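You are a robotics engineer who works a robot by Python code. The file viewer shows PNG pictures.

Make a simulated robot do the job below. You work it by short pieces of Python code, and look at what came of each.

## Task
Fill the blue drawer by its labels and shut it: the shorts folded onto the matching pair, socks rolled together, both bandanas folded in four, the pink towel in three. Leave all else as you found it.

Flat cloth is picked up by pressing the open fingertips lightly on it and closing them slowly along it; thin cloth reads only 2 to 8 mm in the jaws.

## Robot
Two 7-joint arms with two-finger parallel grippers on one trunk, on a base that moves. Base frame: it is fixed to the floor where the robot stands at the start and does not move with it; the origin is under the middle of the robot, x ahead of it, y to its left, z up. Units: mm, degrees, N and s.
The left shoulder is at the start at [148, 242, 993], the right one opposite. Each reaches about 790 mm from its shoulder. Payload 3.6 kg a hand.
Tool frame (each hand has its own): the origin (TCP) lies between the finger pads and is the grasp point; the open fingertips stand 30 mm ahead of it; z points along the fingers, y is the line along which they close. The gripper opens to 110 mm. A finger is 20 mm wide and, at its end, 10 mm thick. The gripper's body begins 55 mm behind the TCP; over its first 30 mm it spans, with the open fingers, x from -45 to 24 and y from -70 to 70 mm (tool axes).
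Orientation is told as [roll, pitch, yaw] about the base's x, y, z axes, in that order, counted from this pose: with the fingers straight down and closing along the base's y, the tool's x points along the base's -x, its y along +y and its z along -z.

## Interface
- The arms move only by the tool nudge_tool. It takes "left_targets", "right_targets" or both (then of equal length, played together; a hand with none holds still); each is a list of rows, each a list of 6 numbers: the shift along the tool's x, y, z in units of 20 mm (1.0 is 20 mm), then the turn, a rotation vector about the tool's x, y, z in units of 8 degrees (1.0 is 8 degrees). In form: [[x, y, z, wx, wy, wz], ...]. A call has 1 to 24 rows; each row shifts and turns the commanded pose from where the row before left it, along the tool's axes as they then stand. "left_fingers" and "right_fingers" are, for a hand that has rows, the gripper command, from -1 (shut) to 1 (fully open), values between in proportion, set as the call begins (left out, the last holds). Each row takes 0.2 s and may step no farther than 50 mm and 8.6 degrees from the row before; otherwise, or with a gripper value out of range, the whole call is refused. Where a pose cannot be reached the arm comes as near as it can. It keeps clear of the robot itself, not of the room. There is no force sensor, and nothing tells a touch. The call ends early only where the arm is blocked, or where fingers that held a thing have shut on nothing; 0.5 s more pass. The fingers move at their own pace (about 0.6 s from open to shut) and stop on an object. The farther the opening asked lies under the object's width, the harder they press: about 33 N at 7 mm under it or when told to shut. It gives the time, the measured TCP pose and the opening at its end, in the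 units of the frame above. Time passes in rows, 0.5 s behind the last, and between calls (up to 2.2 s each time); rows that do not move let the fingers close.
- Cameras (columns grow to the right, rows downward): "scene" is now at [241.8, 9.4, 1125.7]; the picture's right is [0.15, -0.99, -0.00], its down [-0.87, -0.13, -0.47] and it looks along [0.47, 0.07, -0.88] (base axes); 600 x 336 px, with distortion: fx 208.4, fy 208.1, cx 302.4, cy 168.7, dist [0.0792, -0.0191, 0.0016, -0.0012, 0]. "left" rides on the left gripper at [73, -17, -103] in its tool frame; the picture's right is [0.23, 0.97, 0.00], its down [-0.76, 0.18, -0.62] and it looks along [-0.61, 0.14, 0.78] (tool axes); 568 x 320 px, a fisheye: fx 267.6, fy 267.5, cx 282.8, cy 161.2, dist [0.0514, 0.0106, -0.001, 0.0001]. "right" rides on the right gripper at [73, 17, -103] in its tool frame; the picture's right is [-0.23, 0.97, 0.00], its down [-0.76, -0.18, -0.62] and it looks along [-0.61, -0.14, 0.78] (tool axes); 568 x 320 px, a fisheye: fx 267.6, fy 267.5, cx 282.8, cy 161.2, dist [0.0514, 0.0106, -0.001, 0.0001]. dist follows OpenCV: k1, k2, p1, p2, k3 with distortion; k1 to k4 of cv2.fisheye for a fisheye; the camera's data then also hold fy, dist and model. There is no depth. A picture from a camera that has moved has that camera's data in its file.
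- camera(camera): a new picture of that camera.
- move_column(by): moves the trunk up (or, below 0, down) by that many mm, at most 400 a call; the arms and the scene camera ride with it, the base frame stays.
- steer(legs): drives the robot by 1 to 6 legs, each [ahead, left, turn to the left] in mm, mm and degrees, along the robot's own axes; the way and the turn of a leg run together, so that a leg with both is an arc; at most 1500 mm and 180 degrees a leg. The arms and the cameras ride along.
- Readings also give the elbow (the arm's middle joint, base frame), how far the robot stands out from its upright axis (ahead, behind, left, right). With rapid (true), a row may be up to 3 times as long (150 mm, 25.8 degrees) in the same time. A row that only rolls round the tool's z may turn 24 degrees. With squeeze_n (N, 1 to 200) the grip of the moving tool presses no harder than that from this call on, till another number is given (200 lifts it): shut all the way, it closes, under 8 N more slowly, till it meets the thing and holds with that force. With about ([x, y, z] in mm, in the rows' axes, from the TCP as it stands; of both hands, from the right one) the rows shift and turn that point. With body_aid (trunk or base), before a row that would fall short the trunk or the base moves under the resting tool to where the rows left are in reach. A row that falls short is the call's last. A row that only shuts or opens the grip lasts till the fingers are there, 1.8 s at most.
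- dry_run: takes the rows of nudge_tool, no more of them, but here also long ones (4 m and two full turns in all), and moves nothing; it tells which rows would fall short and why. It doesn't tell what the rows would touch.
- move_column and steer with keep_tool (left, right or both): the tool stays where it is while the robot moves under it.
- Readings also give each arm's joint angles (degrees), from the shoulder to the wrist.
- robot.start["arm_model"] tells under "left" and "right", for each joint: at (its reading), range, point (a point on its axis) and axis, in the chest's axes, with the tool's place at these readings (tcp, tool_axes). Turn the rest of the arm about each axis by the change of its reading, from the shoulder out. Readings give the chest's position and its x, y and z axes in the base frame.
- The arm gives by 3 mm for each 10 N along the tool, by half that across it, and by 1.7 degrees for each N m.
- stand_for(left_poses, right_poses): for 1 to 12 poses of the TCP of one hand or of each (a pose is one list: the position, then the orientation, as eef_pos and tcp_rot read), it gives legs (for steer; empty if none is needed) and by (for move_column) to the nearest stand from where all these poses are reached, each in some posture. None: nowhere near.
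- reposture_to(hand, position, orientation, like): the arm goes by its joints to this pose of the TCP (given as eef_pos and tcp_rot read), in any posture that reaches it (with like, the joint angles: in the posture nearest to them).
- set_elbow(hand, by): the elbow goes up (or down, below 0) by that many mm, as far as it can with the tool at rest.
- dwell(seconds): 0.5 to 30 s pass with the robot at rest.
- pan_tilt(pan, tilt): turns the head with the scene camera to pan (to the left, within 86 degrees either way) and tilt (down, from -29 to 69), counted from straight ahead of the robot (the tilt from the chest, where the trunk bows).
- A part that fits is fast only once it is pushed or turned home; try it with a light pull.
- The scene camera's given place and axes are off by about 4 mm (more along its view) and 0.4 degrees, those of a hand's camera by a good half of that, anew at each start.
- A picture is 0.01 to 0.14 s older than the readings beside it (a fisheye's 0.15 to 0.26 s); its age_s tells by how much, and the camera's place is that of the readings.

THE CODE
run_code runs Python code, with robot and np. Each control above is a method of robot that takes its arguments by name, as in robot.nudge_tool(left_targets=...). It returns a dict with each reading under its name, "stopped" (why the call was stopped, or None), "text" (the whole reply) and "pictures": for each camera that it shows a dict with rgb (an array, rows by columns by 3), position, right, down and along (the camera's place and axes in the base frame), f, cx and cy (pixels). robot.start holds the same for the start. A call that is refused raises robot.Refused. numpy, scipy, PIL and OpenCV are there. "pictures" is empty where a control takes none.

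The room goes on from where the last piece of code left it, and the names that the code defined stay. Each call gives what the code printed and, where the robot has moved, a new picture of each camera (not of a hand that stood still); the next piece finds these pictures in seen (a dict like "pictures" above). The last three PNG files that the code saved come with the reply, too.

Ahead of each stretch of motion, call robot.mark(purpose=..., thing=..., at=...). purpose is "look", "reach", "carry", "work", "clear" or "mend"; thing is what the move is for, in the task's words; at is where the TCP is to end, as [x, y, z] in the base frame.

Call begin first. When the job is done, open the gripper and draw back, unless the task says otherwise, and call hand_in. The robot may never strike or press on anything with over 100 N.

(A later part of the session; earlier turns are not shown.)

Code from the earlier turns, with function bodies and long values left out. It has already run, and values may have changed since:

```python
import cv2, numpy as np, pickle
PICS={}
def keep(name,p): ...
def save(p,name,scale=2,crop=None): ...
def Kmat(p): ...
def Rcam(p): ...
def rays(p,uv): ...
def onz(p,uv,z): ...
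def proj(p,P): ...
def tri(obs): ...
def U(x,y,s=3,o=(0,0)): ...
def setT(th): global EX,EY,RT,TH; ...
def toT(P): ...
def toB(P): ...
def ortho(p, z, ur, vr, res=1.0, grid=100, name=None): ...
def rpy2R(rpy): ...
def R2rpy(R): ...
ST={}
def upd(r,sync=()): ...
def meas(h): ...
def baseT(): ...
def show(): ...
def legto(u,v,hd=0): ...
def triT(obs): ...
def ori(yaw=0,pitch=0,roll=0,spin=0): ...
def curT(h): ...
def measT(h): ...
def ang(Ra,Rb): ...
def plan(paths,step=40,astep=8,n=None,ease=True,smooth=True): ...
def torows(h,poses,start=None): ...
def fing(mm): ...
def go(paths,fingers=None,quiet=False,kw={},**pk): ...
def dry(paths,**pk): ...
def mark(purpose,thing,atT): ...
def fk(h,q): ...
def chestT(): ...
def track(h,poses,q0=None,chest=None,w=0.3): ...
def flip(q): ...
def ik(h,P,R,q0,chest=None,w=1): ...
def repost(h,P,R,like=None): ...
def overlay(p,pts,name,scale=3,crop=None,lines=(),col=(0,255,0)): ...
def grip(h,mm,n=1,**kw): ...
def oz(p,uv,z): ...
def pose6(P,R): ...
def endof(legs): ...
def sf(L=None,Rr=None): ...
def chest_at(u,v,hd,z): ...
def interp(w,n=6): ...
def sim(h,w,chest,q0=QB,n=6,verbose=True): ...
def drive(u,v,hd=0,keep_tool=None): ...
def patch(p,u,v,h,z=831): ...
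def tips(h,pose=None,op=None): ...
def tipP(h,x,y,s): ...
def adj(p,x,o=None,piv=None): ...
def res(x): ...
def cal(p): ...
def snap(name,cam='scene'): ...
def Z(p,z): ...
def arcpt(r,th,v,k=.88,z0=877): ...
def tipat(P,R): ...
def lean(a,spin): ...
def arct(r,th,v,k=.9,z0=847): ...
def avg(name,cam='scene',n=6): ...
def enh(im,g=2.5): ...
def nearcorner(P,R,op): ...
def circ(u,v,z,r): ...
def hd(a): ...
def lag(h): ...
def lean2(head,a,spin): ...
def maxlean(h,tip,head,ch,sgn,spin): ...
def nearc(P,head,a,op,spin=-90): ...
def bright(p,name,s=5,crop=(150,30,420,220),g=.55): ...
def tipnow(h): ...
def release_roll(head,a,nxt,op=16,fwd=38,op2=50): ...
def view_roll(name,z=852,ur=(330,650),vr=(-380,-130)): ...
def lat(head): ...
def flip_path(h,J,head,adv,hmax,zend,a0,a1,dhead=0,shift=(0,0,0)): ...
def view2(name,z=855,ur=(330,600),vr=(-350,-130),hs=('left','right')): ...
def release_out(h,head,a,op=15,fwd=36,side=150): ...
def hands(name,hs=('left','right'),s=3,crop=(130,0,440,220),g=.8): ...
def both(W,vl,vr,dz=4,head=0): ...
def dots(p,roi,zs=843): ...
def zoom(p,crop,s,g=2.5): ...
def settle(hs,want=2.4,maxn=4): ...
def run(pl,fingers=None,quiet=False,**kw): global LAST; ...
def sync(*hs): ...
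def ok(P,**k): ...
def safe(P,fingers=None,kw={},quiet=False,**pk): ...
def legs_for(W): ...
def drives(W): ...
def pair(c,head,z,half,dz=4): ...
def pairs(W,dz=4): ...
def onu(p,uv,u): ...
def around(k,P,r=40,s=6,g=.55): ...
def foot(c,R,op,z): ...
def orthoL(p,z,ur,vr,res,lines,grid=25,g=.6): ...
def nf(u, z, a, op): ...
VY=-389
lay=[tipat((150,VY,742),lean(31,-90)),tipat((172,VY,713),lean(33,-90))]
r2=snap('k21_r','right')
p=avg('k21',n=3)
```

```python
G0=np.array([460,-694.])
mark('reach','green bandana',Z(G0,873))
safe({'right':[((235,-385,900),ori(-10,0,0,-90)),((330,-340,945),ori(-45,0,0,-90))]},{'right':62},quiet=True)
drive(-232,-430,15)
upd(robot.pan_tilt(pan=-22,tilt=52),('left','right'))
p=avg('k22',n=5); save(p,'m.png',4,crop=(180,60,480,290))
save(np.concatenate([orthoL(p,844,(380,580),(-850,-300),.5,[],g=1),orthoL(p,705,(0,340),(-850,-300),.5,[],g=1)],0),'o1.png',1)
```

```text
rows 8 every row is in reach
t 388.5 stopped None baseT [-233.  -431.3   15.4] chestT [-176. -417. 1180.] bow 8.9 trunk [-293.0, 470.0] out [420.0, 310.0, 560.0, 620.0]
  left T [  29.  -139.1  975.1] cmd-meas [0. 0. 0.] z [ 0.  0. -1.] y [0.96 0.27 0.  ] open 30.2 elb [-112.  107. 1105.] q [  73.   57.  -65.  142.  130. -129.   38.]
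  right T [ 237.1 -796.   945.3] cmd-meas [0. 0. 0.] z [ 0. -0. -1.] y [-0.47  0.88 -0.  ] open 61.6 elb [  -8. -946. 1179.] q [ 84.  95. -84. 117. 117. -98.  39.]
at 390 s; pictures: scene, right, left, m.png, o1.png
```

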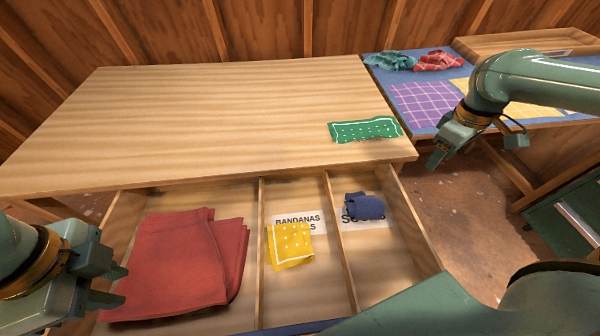

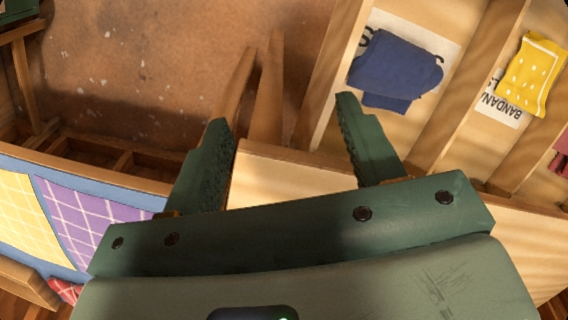

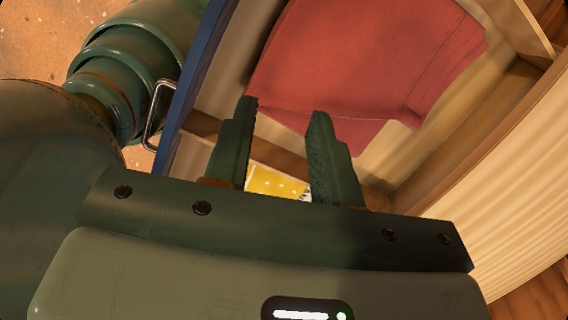

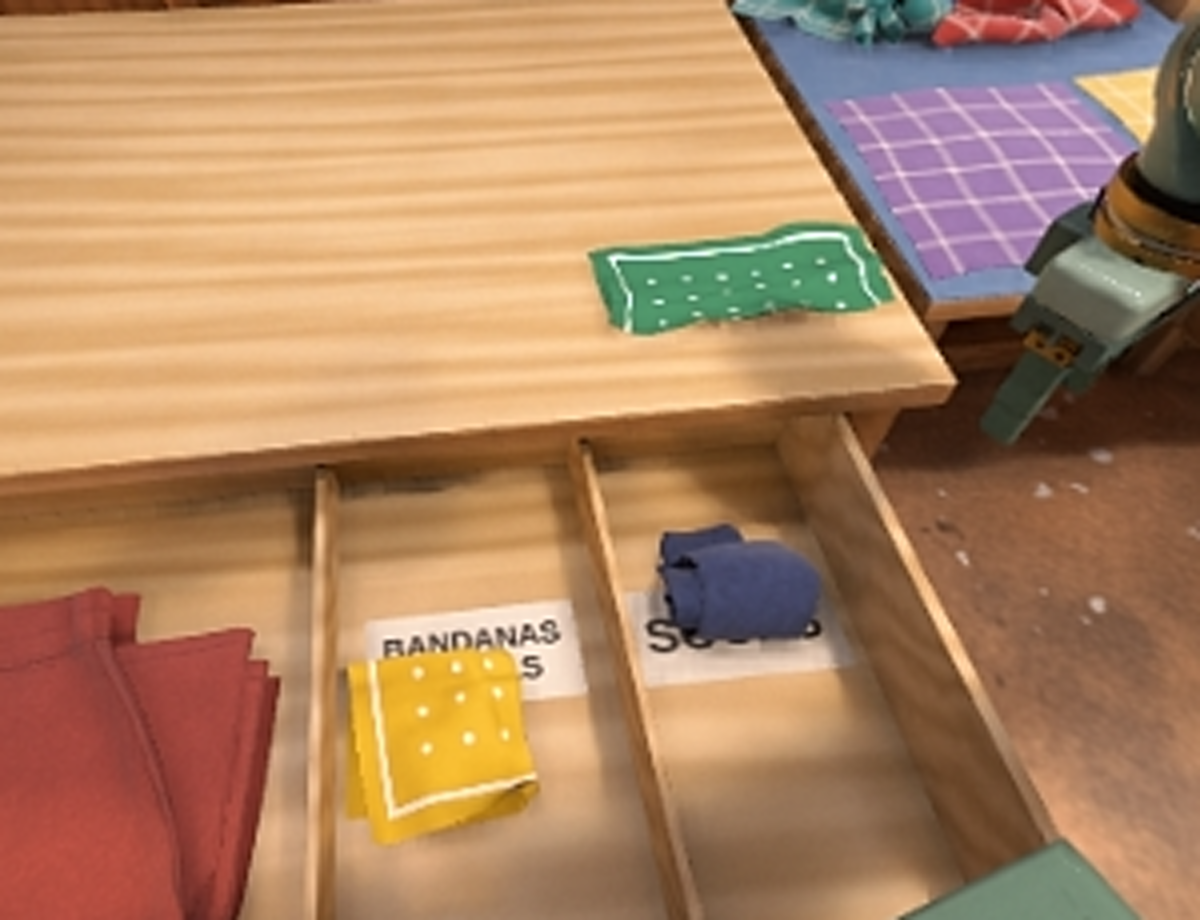

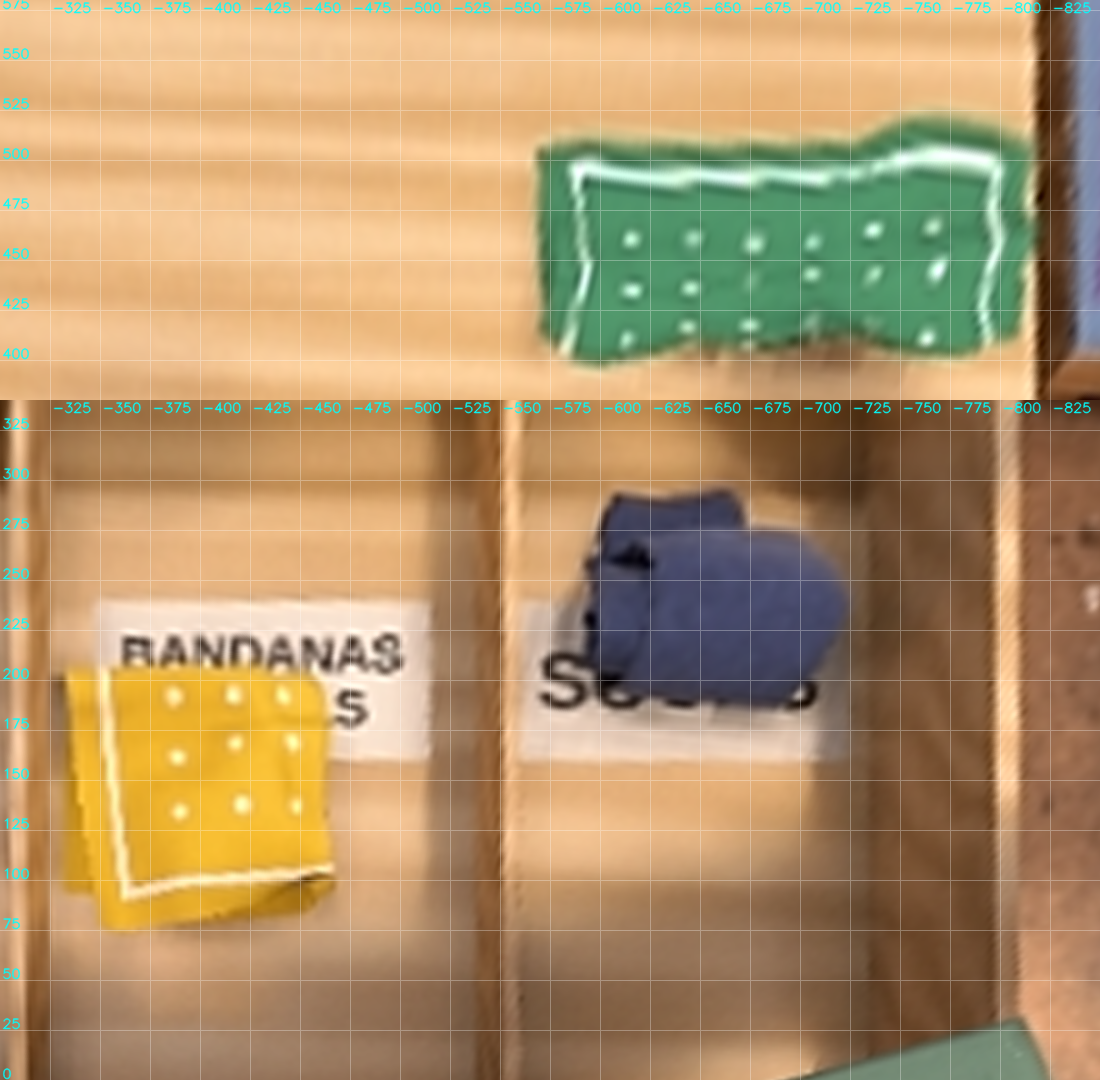

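```python
G0=np.array([459,-692.5]); Rg=ori(-90,0,0,-90)
safe({'right':[((400,-720,935),ori(-82,0,0,-90)),(Z(G0,905),Rg)]})
r2=snap('k23_r','right'); bright(r2,'m.png',2,(0,0,568,320),1)
save(orthoL(r2,844,(380,560),(-850,-540),.3,foot(G0,Rg,62,844),g=1),'o1.png',1)
```

```text
rows 8 every row is in reach
t 391.9 stopped None baseT [-233.1 -431.4   15.4] chestT [-176. -417. 1180.] bow 8.9 trunk [-293.0, 470.0] out [660.0, 310.0, 560.0, 510.0]
  left T [  29.1 -139.7  975.3] cmd-meas [-0.1  0.   0. ] z [ 0.  0. -1.] y [0.96 0.27 0.  ] open 30.2 elb [-112.  107. 1105.] q [  73.   57.  -65.  142.  130. -129.   38.]
  right T [ 458.4 -692.1  905.1] cmd-meas [ 0.6 -0.4 -0.1] z [-0.01  0.   -1.  ] y [0. 1. 0.] open 61.6 elb [ 185. -779. 1130.] q [  86.   46.  -82.   54.  115. -102.   55.]
at 392 s; pictures: scene, right, m.png, o1.png
```

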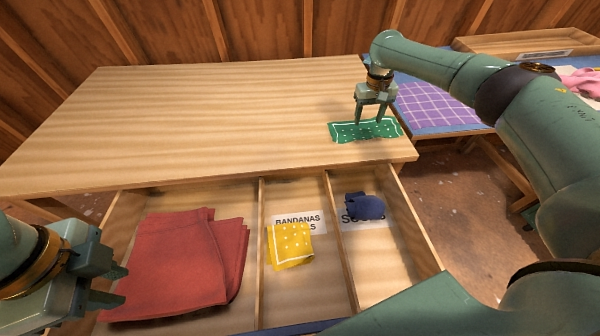

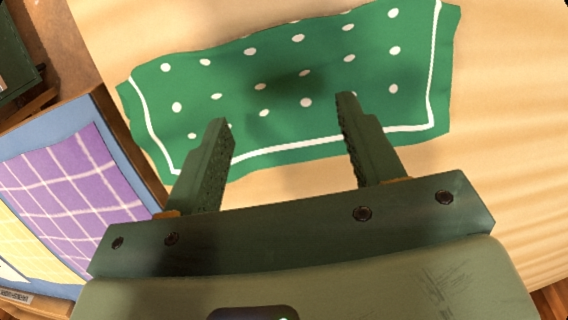

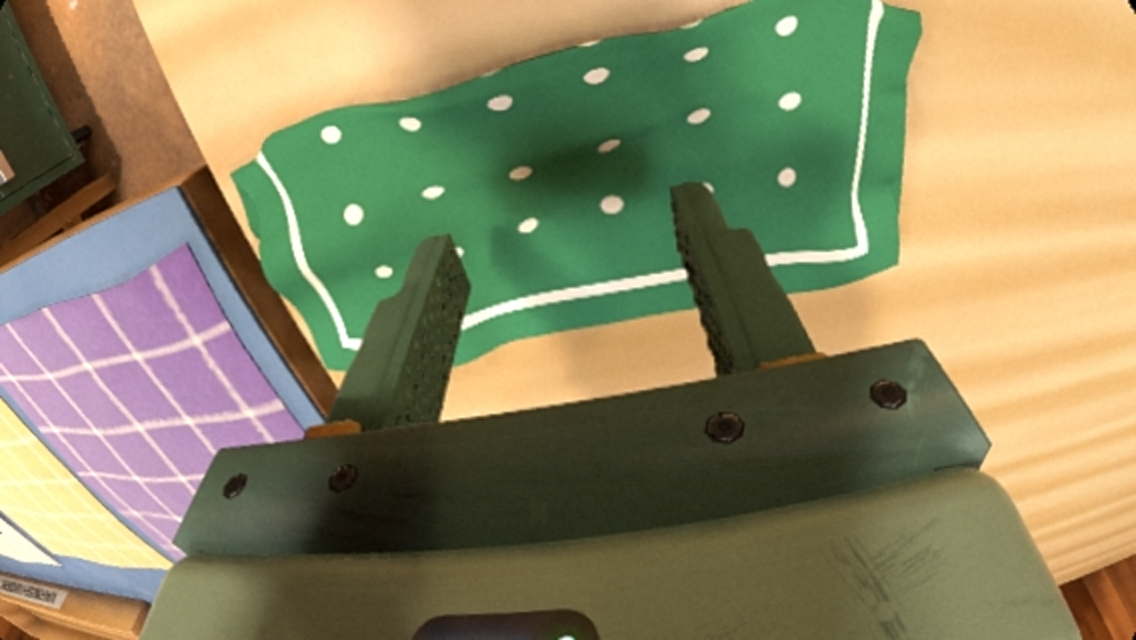

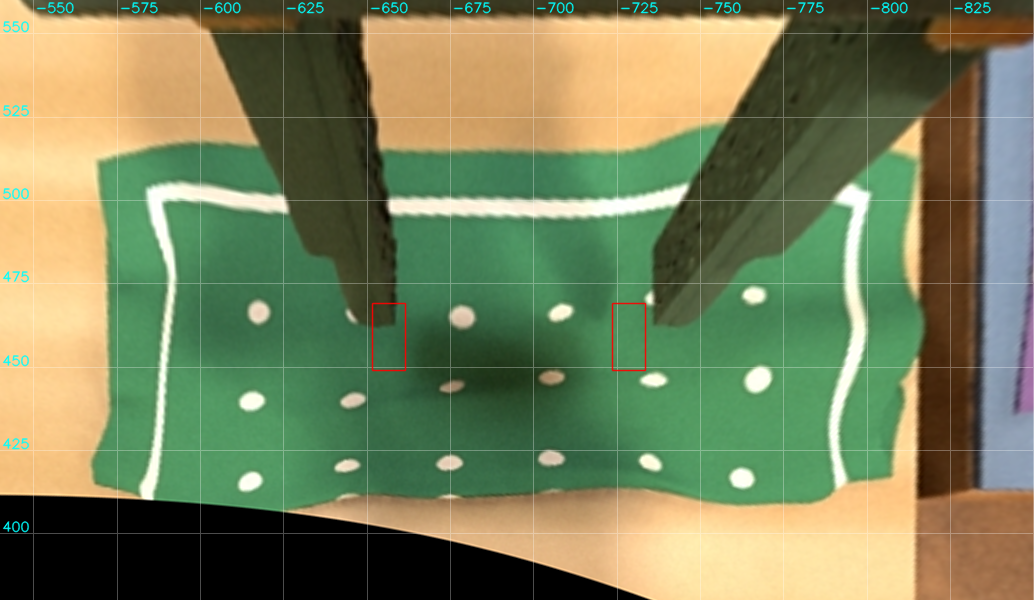

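```python
G0=np.array([465,-692.]); Rg=ori(-91,0,0,-90)
safe({'right':[(Z(G0,872.5),Rg)]},step=15,quiet=True)
settle(('right',),want=2.4)
mark('work','green bandana',Z(G0,874))
grip('right',0,squeeze_n=15)
r2=snap('k24_r','right'); bright(r2,'m.png',2,(0,0,568,320),1)
p=avg('k24',n=3); bright(p,'m2.png',8,(310,80,430,160),1)
```

```text
rows 4 every row is in reach
lag {'right': 1.8} z {'right': 874.3}
t 396.3 stopped None baseT [-233.  -431.3   15.4] chestT [-176. -417. 1180.] bow 8.9 trunk [-293.0, 470.0] out [660.0, 310.0, 560.0, 500.0]
  left T [  29.  -139.3  975.2] cmd-meas [-0.  -0.3  0.1] z [ 0.  0. -1.] y [0.96 0.27 0.  ] open 30.2 elb [-112.  107. 1105.] q [  73.   57.  -65.  142.  130. -129.   38.]
  right T [ 465.5 -691.2  874.1] cmd-meas [-0.5 -0.8 -1.6] z [-0.    0.01 -1.  ] y [0.02 1.   0.01] open 2.2 elb [ 189. -764. 1114.] q [ 83.  42. -82.  48. 113. -97.  51.]
at 396 s; pictures: scene, right, m.png, m2.png
```

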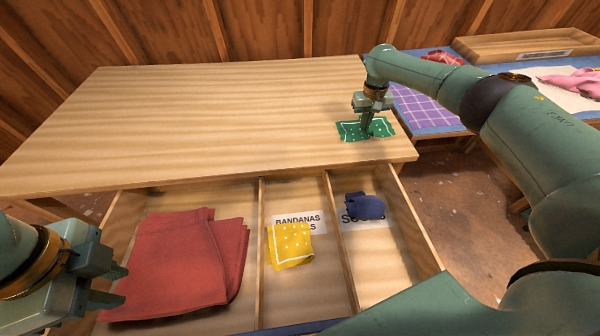

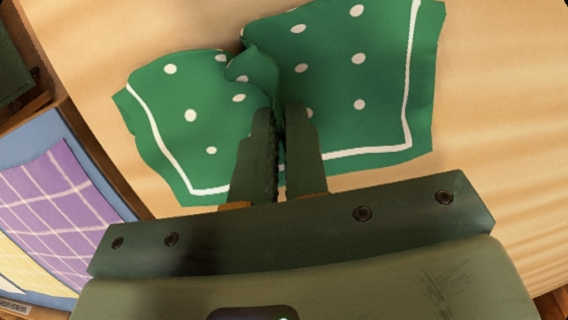

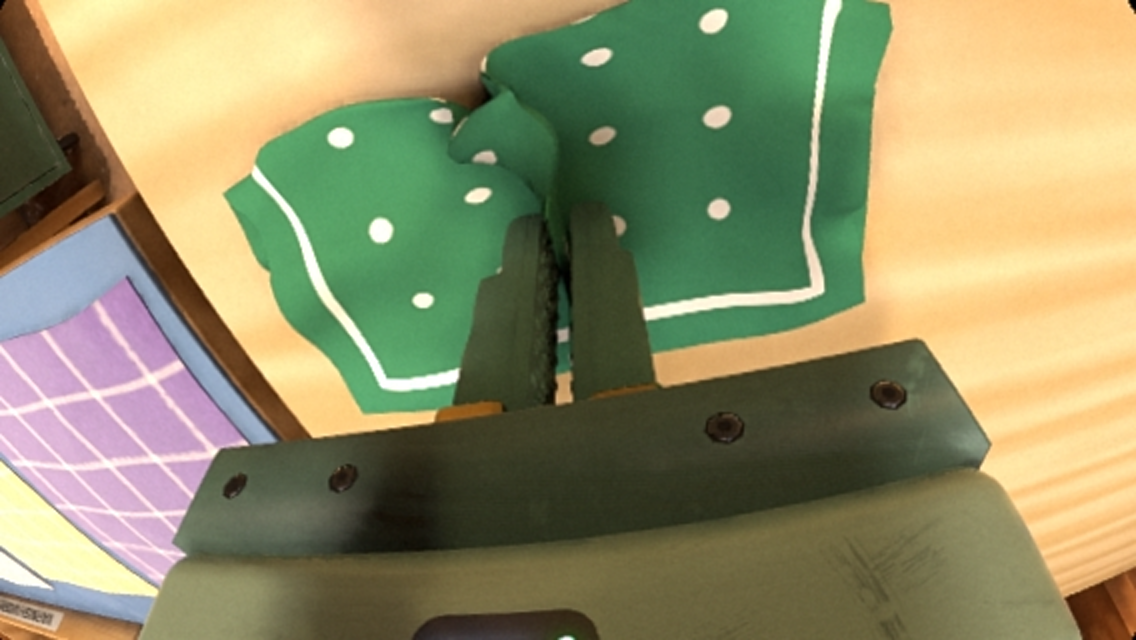

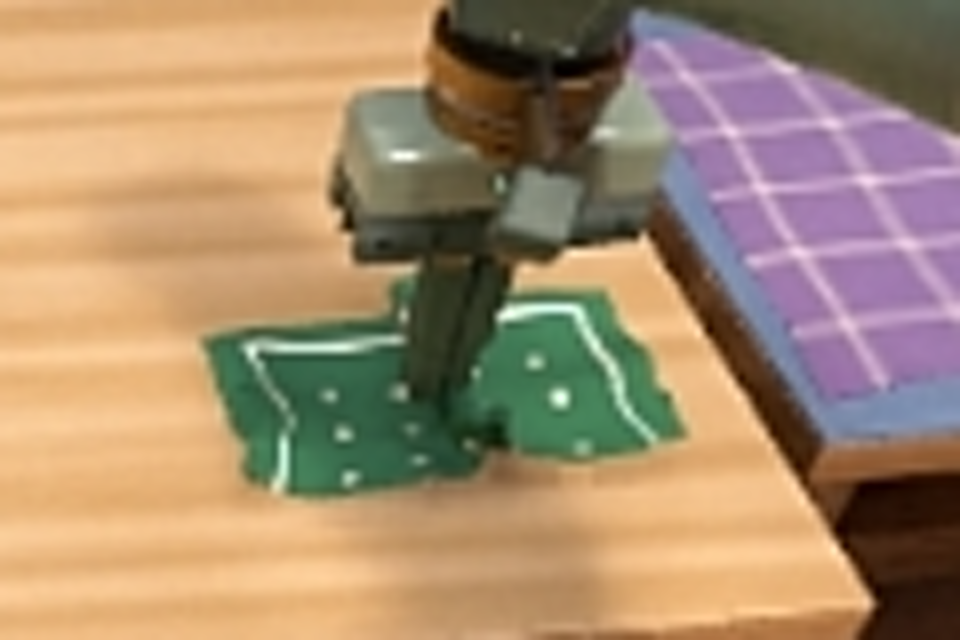

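```python
r2=snap('k24b_r','right')
mark('carry','green bandana',(230,-385,730))
safe({'right':[(Z(G0,930),Rg),(Z(G0-[6,0],995),Rg)]},{'right':0},kw={'squeeze_n':25},step=20)
r3=snap('k25_r','right'); save(np.concatenate([r2['rgb'][:230,80:480],r3['rgb'][:230,80:480]],0),'m.png',2.5)
p=avg('k25',n=3); bright(p,'m2.png',8,(320,50,440,160),1)
```

```text
rows 8 every row is in reach
t 398.2 stopped None baseT [-233.  -431.3   15.4] chestT [-176. -417. 1180.] bow 8.8 trunk [-293.0, 470.0] out [660.0, 310.0, 560.0, 520.0]
  left T [  29.  -139.4  975.1] cmd-meas [-0.1 -0.2  0.2] z [ 0.  0. -1.] y [0.96 0.27 0.  ] open 30.2 elb [-112.  107. 1105.] q [  73.   57.  -65.  142.  130. -129.   38.]
  right T [ 459.  -692.3  995.2] cmd-meas [-0.   0.3 -0.2] z [-0.    0.01 -1.  ] y [0.02 1.   0.01] open 2.2 elb [ 185. -787. 1171.] q [  96.   47.  -83.   57.  124. -114.   63.]
at 399 s; pictures: scene, right, m.png, m2.png
```

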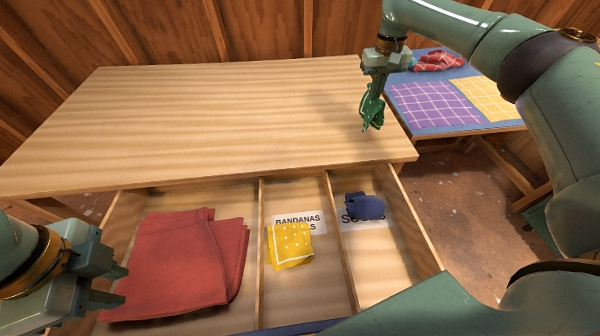

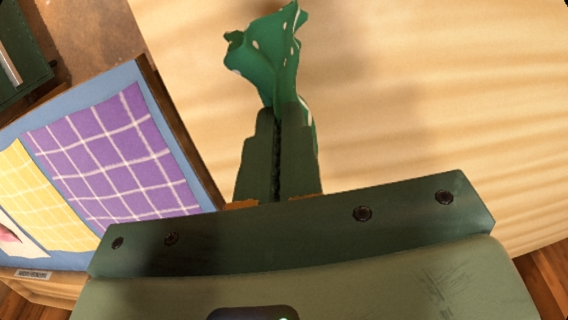

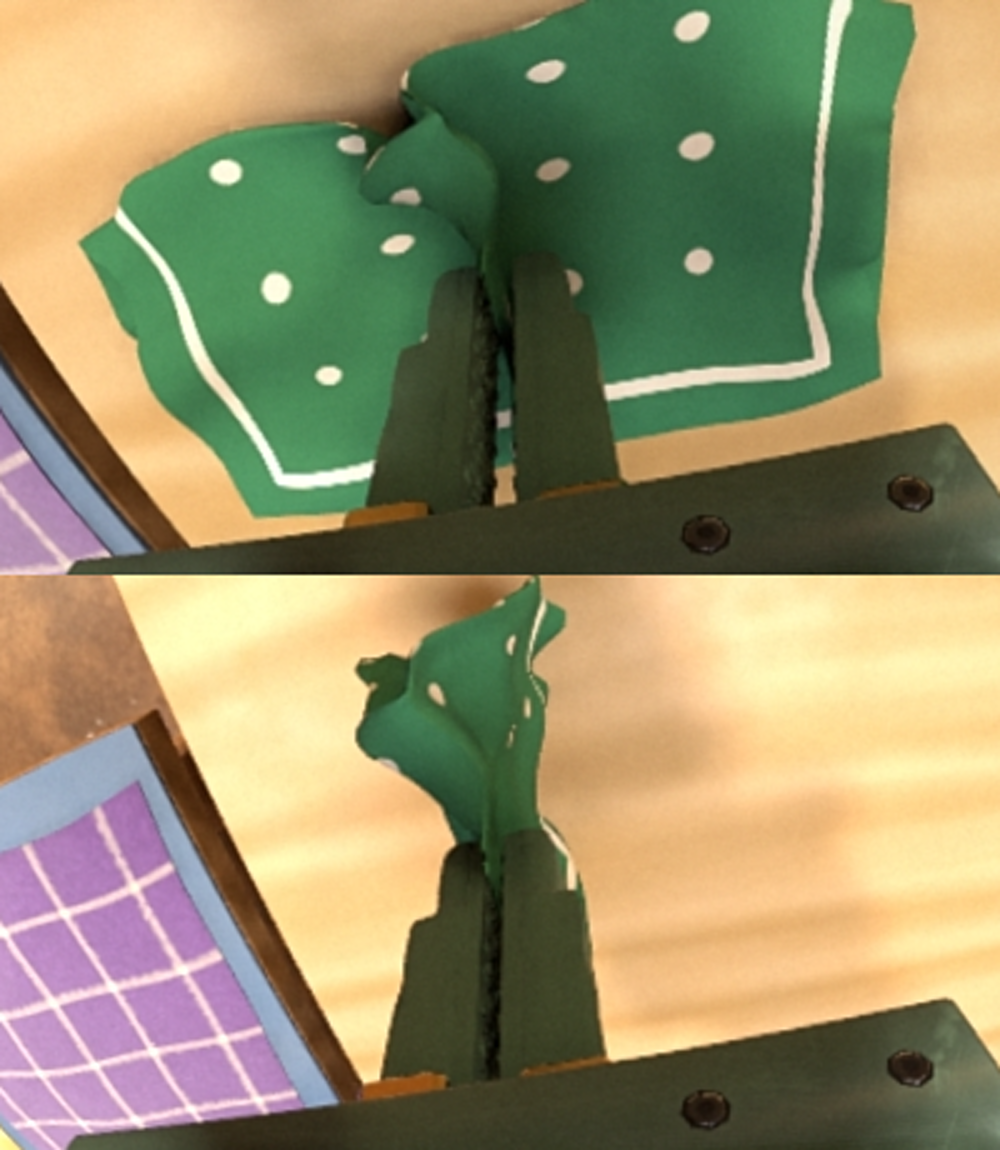

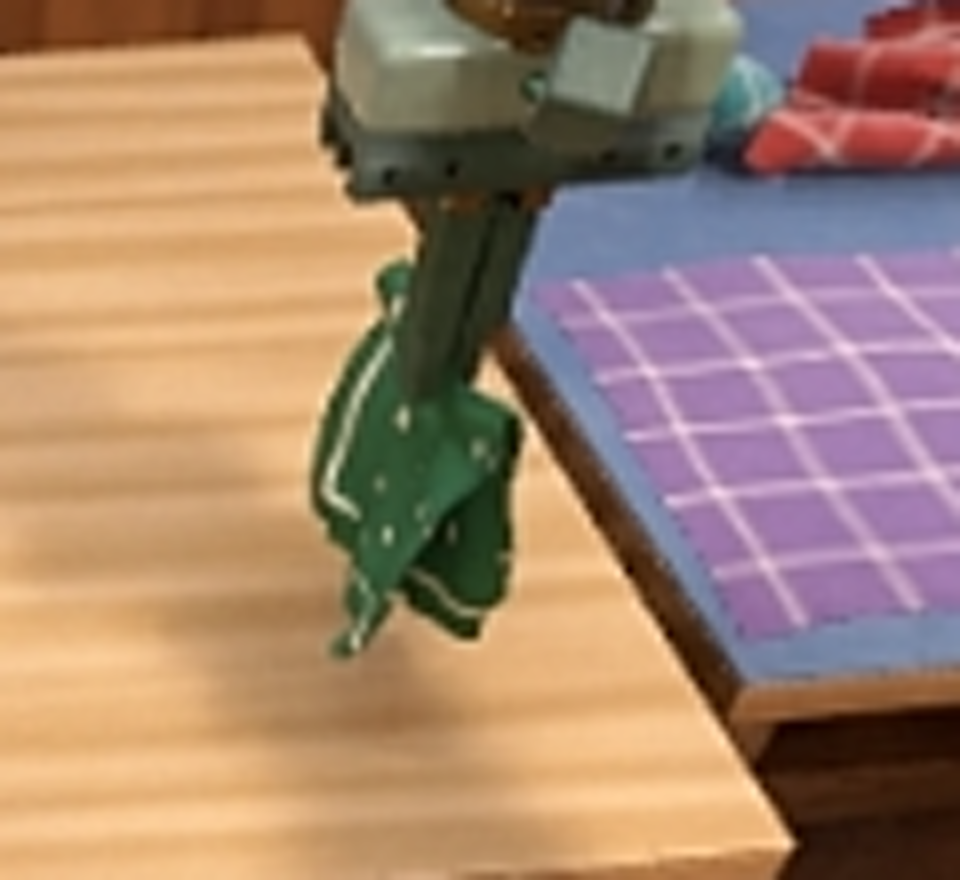

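```python
VG=-390
P={'right':[((340,-590,1000),ori(-55,5,0,-90)),tipat((130,-430,945),lean2(-10,20,-90)),tipat((5,VG,850),lean(30,-90))]}
lay=[tipat((-15,VG,812),lean(30,-90)),tipat((15,VG,790),lean(31,-90)),tipat((45,VG,762),lean(33,-90)),tipat((75,VG,720),lean(40,-90))]
o=sim('right',[curT('right')]+P['right']+lay,chestT(),q0=ST['right_joint angles'])
if ok({'right':P['right']+lay},step=30,astep=6):
    mark('carry','green bandana',(95,VG,743))
    go(P,step=30,astep=6)
    r2=snap('k26_r','right'); bright(r2,'m.png',2,(0,0,568,320),.8)
```

```text
right [  93.   47.  -77.   57.  121. -118.   65.] err 0.0 0.0 elb [ 186. -784. 1161.]
    right [  92.   55.  -79.   96.  130. -116.   59.] err 0.0 0.0 elb [ 163. -823. 1160.]
    right [  90.   36.  -85.  118.  137. -106.   50.] err 0.0 0.0 elb [ 204. -732. 1138.]
    right [ 74.  23. -92. 119. 122. -96.  47.] err 0.0 0.0 elb [ 191. -669. 1051.]
    right [ 68.  22. -94. 117. 114. -95.  47.] err 0.0 0.0 elb [ 176. -667. 1021.]
    right [ 65.  23. -92. 110. 116. -97.  39.] err 0.0 0.0 elb [ 169. -675. 1011.]
    right [ 62.  23. -89. 100. 117. -99.  30.] err 0.0 0.0 elb [ 161. -675.  998.]
    right [  57.   19.  -84.   81.  123. -104.   16.] err 0.0 0.0 elb [ 145. -657.  976.]
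rows 27 every row is in reach
t 403.9 stopped None baseT [-233.  -431.3   15.4] chestT [-176. -417. 1179.] bow 8.9 trunk [-293.0, 470.0] out [420.0, 310.0, 560.0, 390.0]
  left T [  29.  -139.4  975.1] cmd-meas [-0.1 -0.2  0.2] z [ 0.  0. -1.] y [0.96 0.27 0.  ] open 30.2 elb [-111.  106. 1105.] q [  74.   57.  -65.  142.  130. -129.   38.]
  right T [  20.5 -389.5  876.3] cmd-meas [-0.5 -0.5 -0.3] z [-0.5   0.   -0.87] y [-0.87  0.    0.5 ] open 2.2 elb [ 185. -671. 1035.] q [  70.   23.  -88.  119.  122. -102.   50.]
at 404 s; pictures: scene, right, m.png
```

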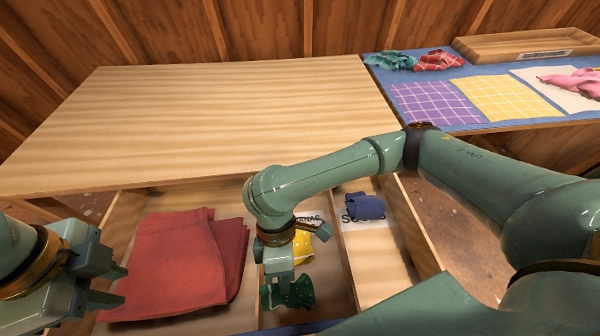

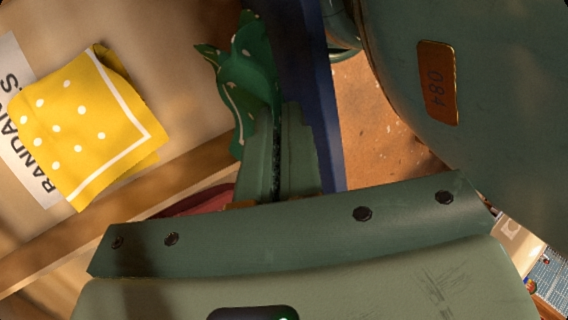

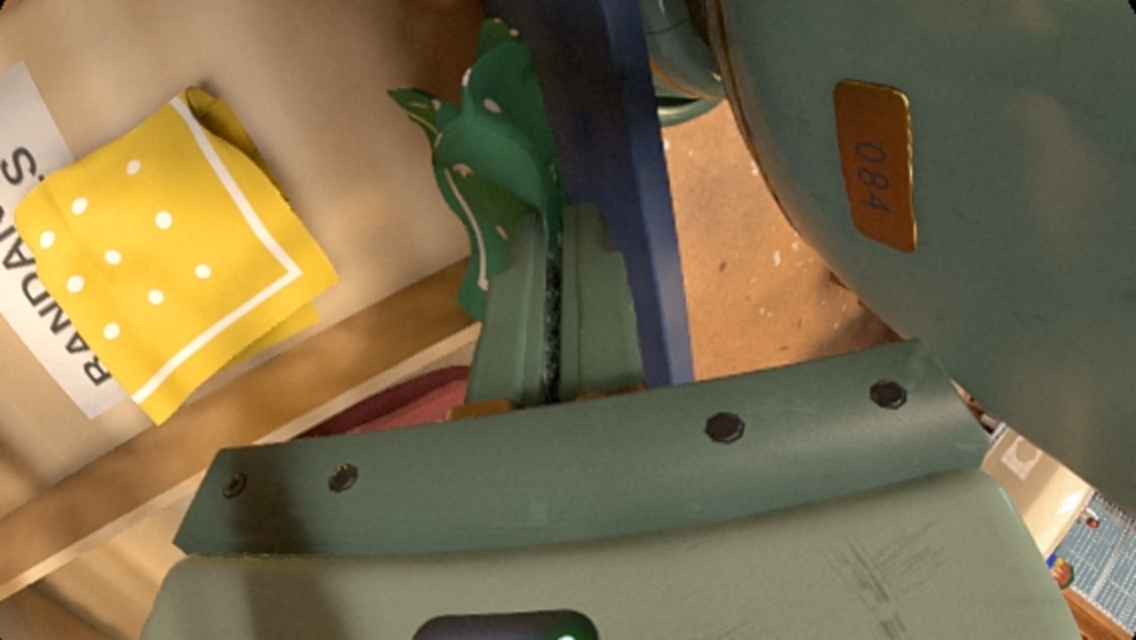

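```python
lay=[tipat((-20,VG,818),lean(32,-90)),tipat((-12,VG,800),lean(32,-90)),tipat((25,VG,783),lean(33,-90)),tipat((55,VG,762),lean(35,-90))]
safe({'right':lay},step=15,astep=6)
r2=snap('k27_r','right'); bright(r2,'m.png',2,(0,0,568,320),.7)
p=avg('k27',n=3); bright(p,'m2.png',8,(230,200,370,336),.8)
```

```text
rows 11 every row is in reach
t 406.5 stopped None baseT [-233.1 -431.4   15.4] chestT [-176. -417. 1180.] bow 8.8 trunk [-293.0, 470.0] out [460.0, 310.0, 560.0, 390.0]
  left T [  29.  -139.4  975.2] cmd-meas [-0.1 -0.2  0.1] z [ 0.  0. -1.] y [0.96 0.27 0.  ] open 30.2 elb [-112.  106. 1105.] q [  73.   57.  -65.  142.  130. -129.   38.]
  right T [  72.8 -389.9  787.3] cmd-meas [-0.6 -0.1 -0.7] z [-0.57  0.   -0.82] y [-0.82  0.    0.57] open 2.2 elb [ 159. -675.  995.] q [  61.   23.  -86.   97.  120. -102.   28.]
at 407 s; pictures: scene, right, m.png, m2.png
```

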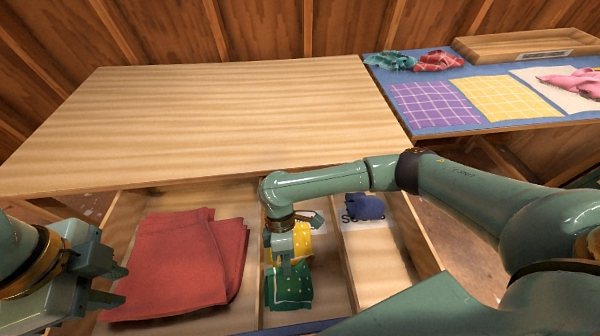

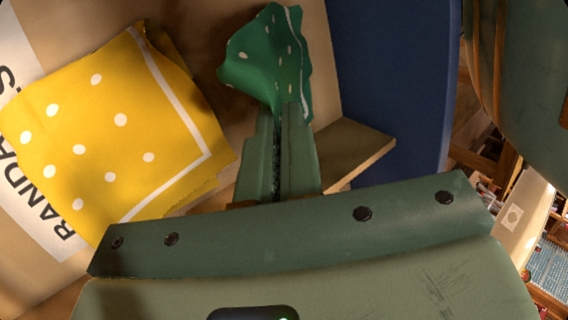

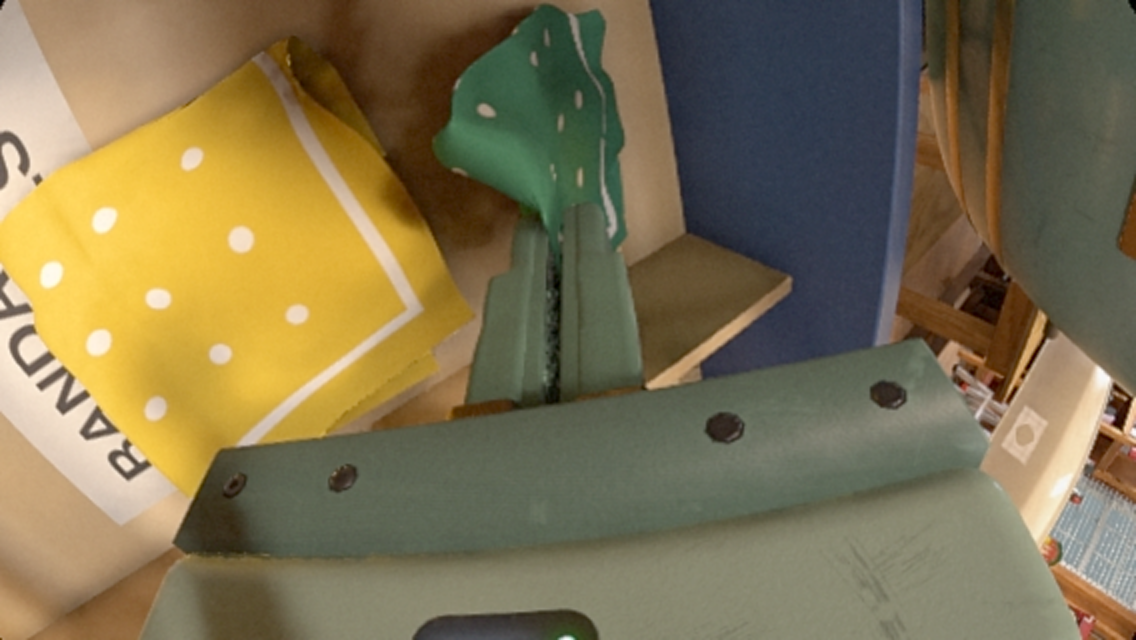

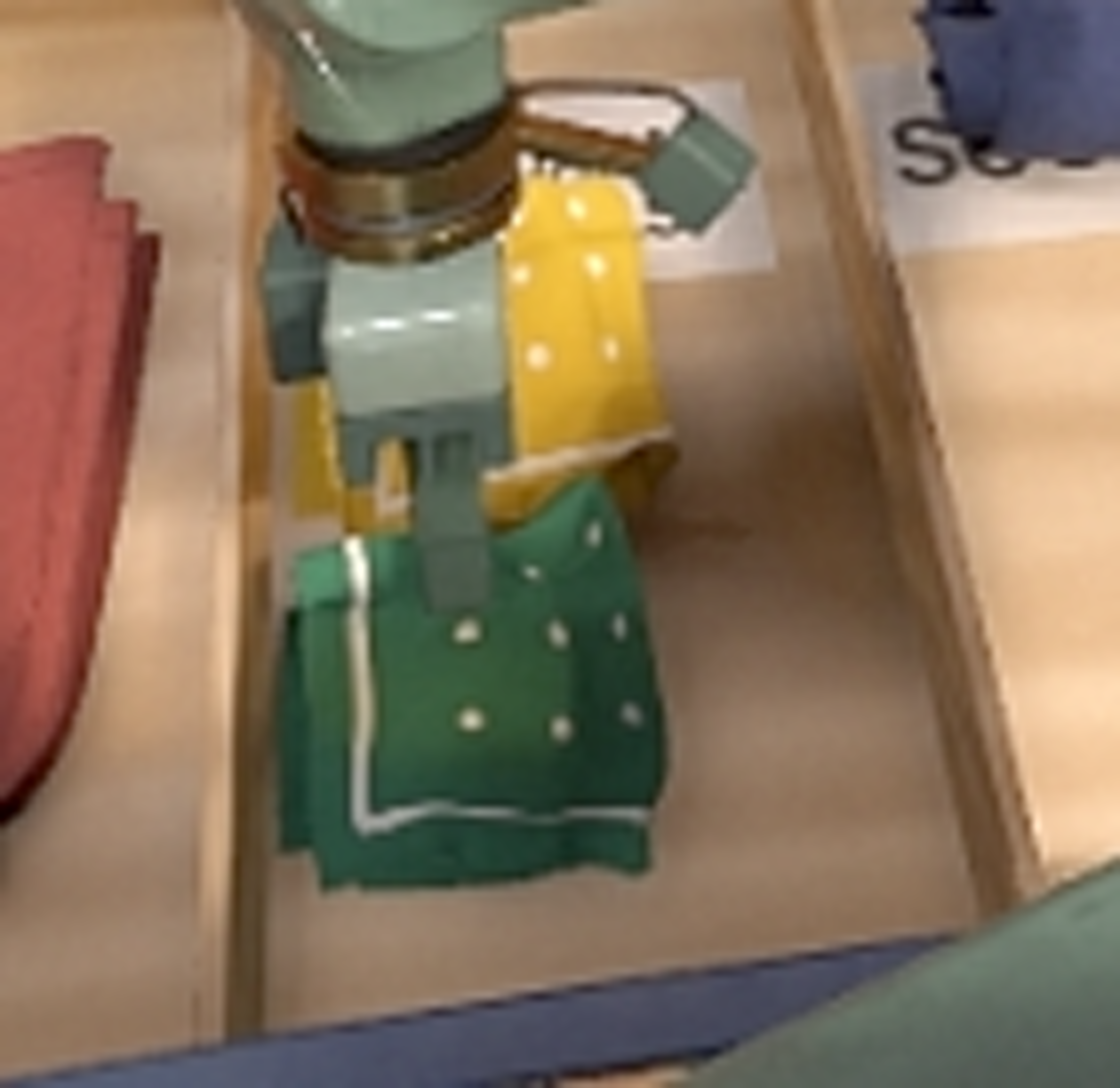

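```python
safe({'right':[tipat((76,VG-3,744),lean(38,-90)),tipat((90,VG-4,726),lean(42,-90))]},step=15,quiet=True)
print(lag('right'))
mark('clear','green bandana',(140,-394,850))
grip('right',14,n=1,squeeze_n=200,quiet=True)
safe({'right':[tipat((110,VG-4,734),lean(40,-90)),tipat((128,VG-4,756),lean(30,-90)),tipat((135,VG-4,820),lean(15,-90))]},step=18)
r2=snap('k28_r','right'); bright(r2,'m.png',2,(0,0,568,320),.7)
p=avg('k28',n=3); bright(p,'m2.png',8,(230,200,370,336),.8)
```

```text
rows 5 every row is in reach
0.9056552356781822
rows 8 every row is in reach
t 410.6 stopped None baseT [-233.  -431.3   15.4] chestT [-176. -417. 1179.] bow 8.9 trunk [-293.0, 470.0] out [480.0, 310.0, 560.0, 410.0]
  left T [  29.  -139.4  975.1] cmd-meas [-0.1 -0.2  0.2] z [ 0.  0. -1.] y [0.96 0.27 0.  ] open 30.2 elb [-112.  106. 1105.] q [  74.   57.  -65.  142.  130. -129.   38.]
  right T [ 142.9 -394.3  850.1] cmd-meas [-0.1  0.3 -1.1] z [-0.26  0.   -0.97] y [-0.97  0.    0.26] open 14.0 elb [ 190. -685. 1050.] q [  73.   26.  -86.  107.  114. -106.   38.]
at 411 s; pictures: scene, right, m.png, m2.png
```

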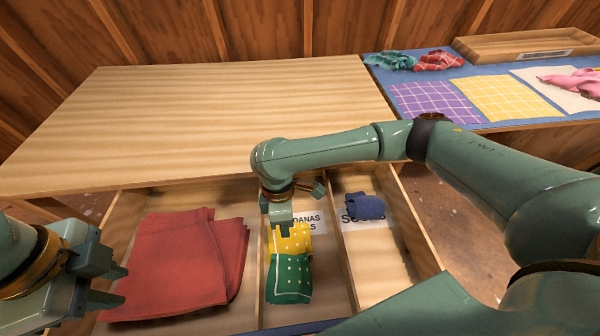

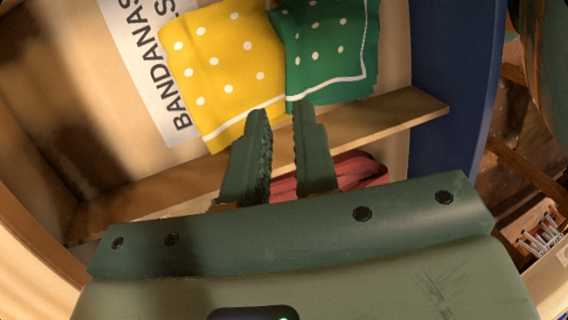

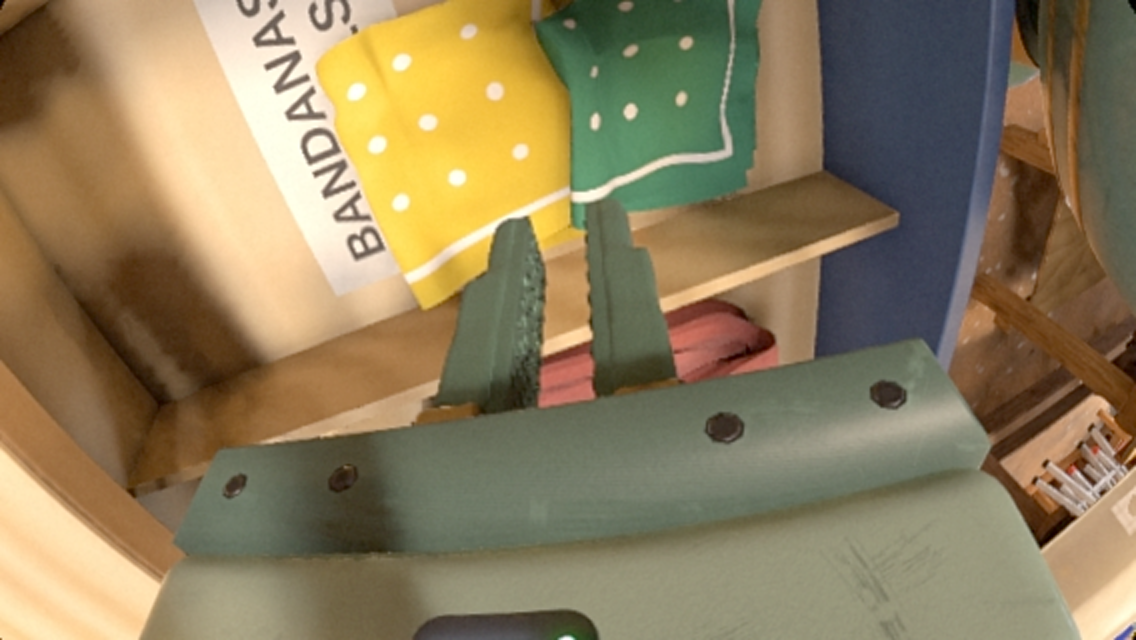

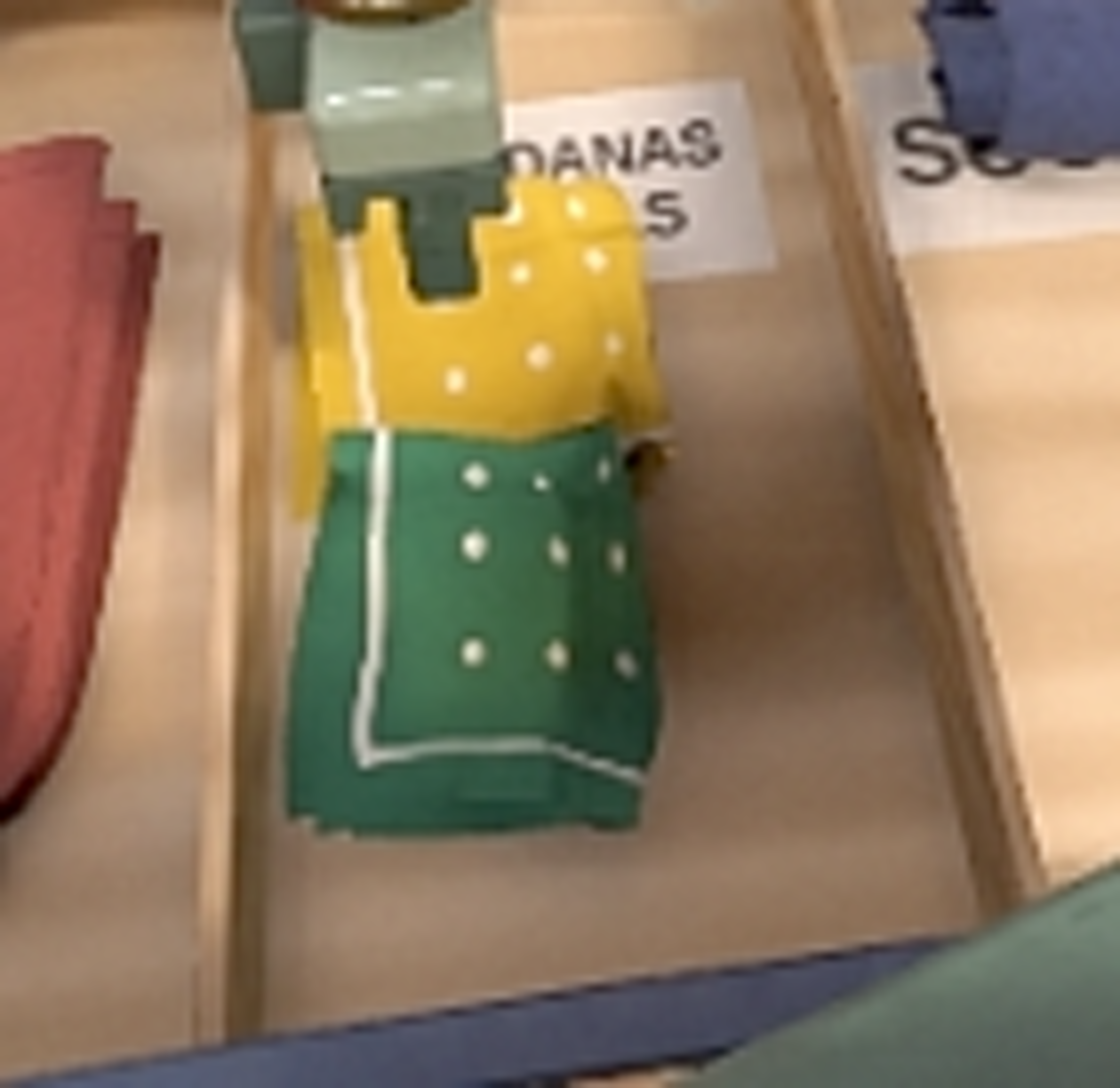

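```python
a,b=PICS['k28'],PICS['k28_r']
for s,h in [((476,475),(595,121)),((541,482),(594,72)),((604,470),(569,23)),((474,545),(630,111)),((559,549),(631,50)),((618,557),(626,6)),((473,653),(682,99)),((558,655),(686,43)),((366,762),(729,155)),((456,379),(520,152)),((539,356),(495,91)),((613,344),(469,31)),((520,272),(428,122)),((595,260),(402,62)),((575,205),(356,92))]:
    print(triT([(a,U(*s,8,(230,200))),(b,U(*h,2))]))
save(orthoL(a,715,(-60,260),(-560,-300),.4,[],g=.8),'o1.png',1)
```

```text
(array([  95. , -395.2,  725.6]), [1.2, 1.2])
(array([  90.3, -416.8,  724.4]), [1.3, 1.3])
(array([  94. , -438.9,  714.8]), [1.2, 1.2])
(array([  75.5, -392.6,  717.7]), [1.3, 1.3])
(array([  70.2, -420.9,  719.4]), [1.1, 1.1])
(array([  66.7, -440.2,  714. ]), [1.2, 1.2])
(array([  45.5, -389.6,  711. ]), [1.5, 1.5])
(array([  40.7, -417.2,  714.3]), [1.3, 1.3])
(array([  21.1, -353. ,  709.4]), [2.7, 2.7])
(array([ 130. , -389.8,  718.6]), [1.8, 1.8])
(array([ 133.4, -420.2,  720.2]), [1.3, 1.3])
(array([ 136.3, -447.4,  714. ]), [1.2, 1.2])
(array([ 164.7, -416.4,  719.8]), [1.2, 1.2])
(array([ 166.7, -444.4,  717.4]), [1.3, 1.3])
(array([ 188.9, -439.4,  717.7]), [1.4, 1.4])
at 411 s; pictures: o1.png
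```

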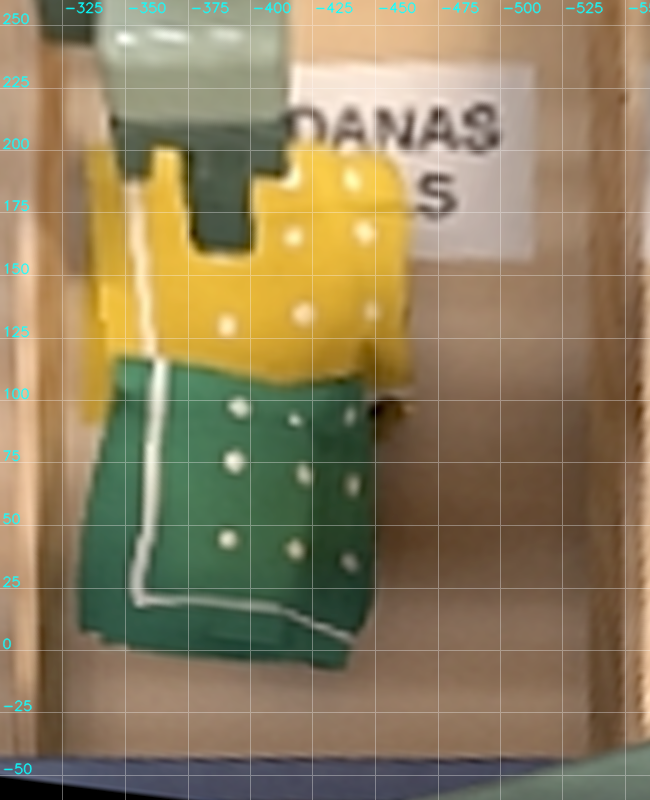

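```python
a=ortho(PICS['k22'],0,(-600,1000),(-2500,-700),2.6,grid=200); b=ortho(PICS['a2'],0,(-600,1000),(-2500,-700),2.6,grid=200)
c=ortho(PICS['c2'],0,(-600,1000),(-2500,-700),2.6,grid=200); d=ortho(PICS['s100'],0,(-600,1000),(-2500,-700),2.6,grid=200)
save(np.concatenate([np.concatenate([a,b],1),np.concatenate([c,d],1)],0),'o1.png',1)
```

```text
at 411 s; pictures: o1.png
```

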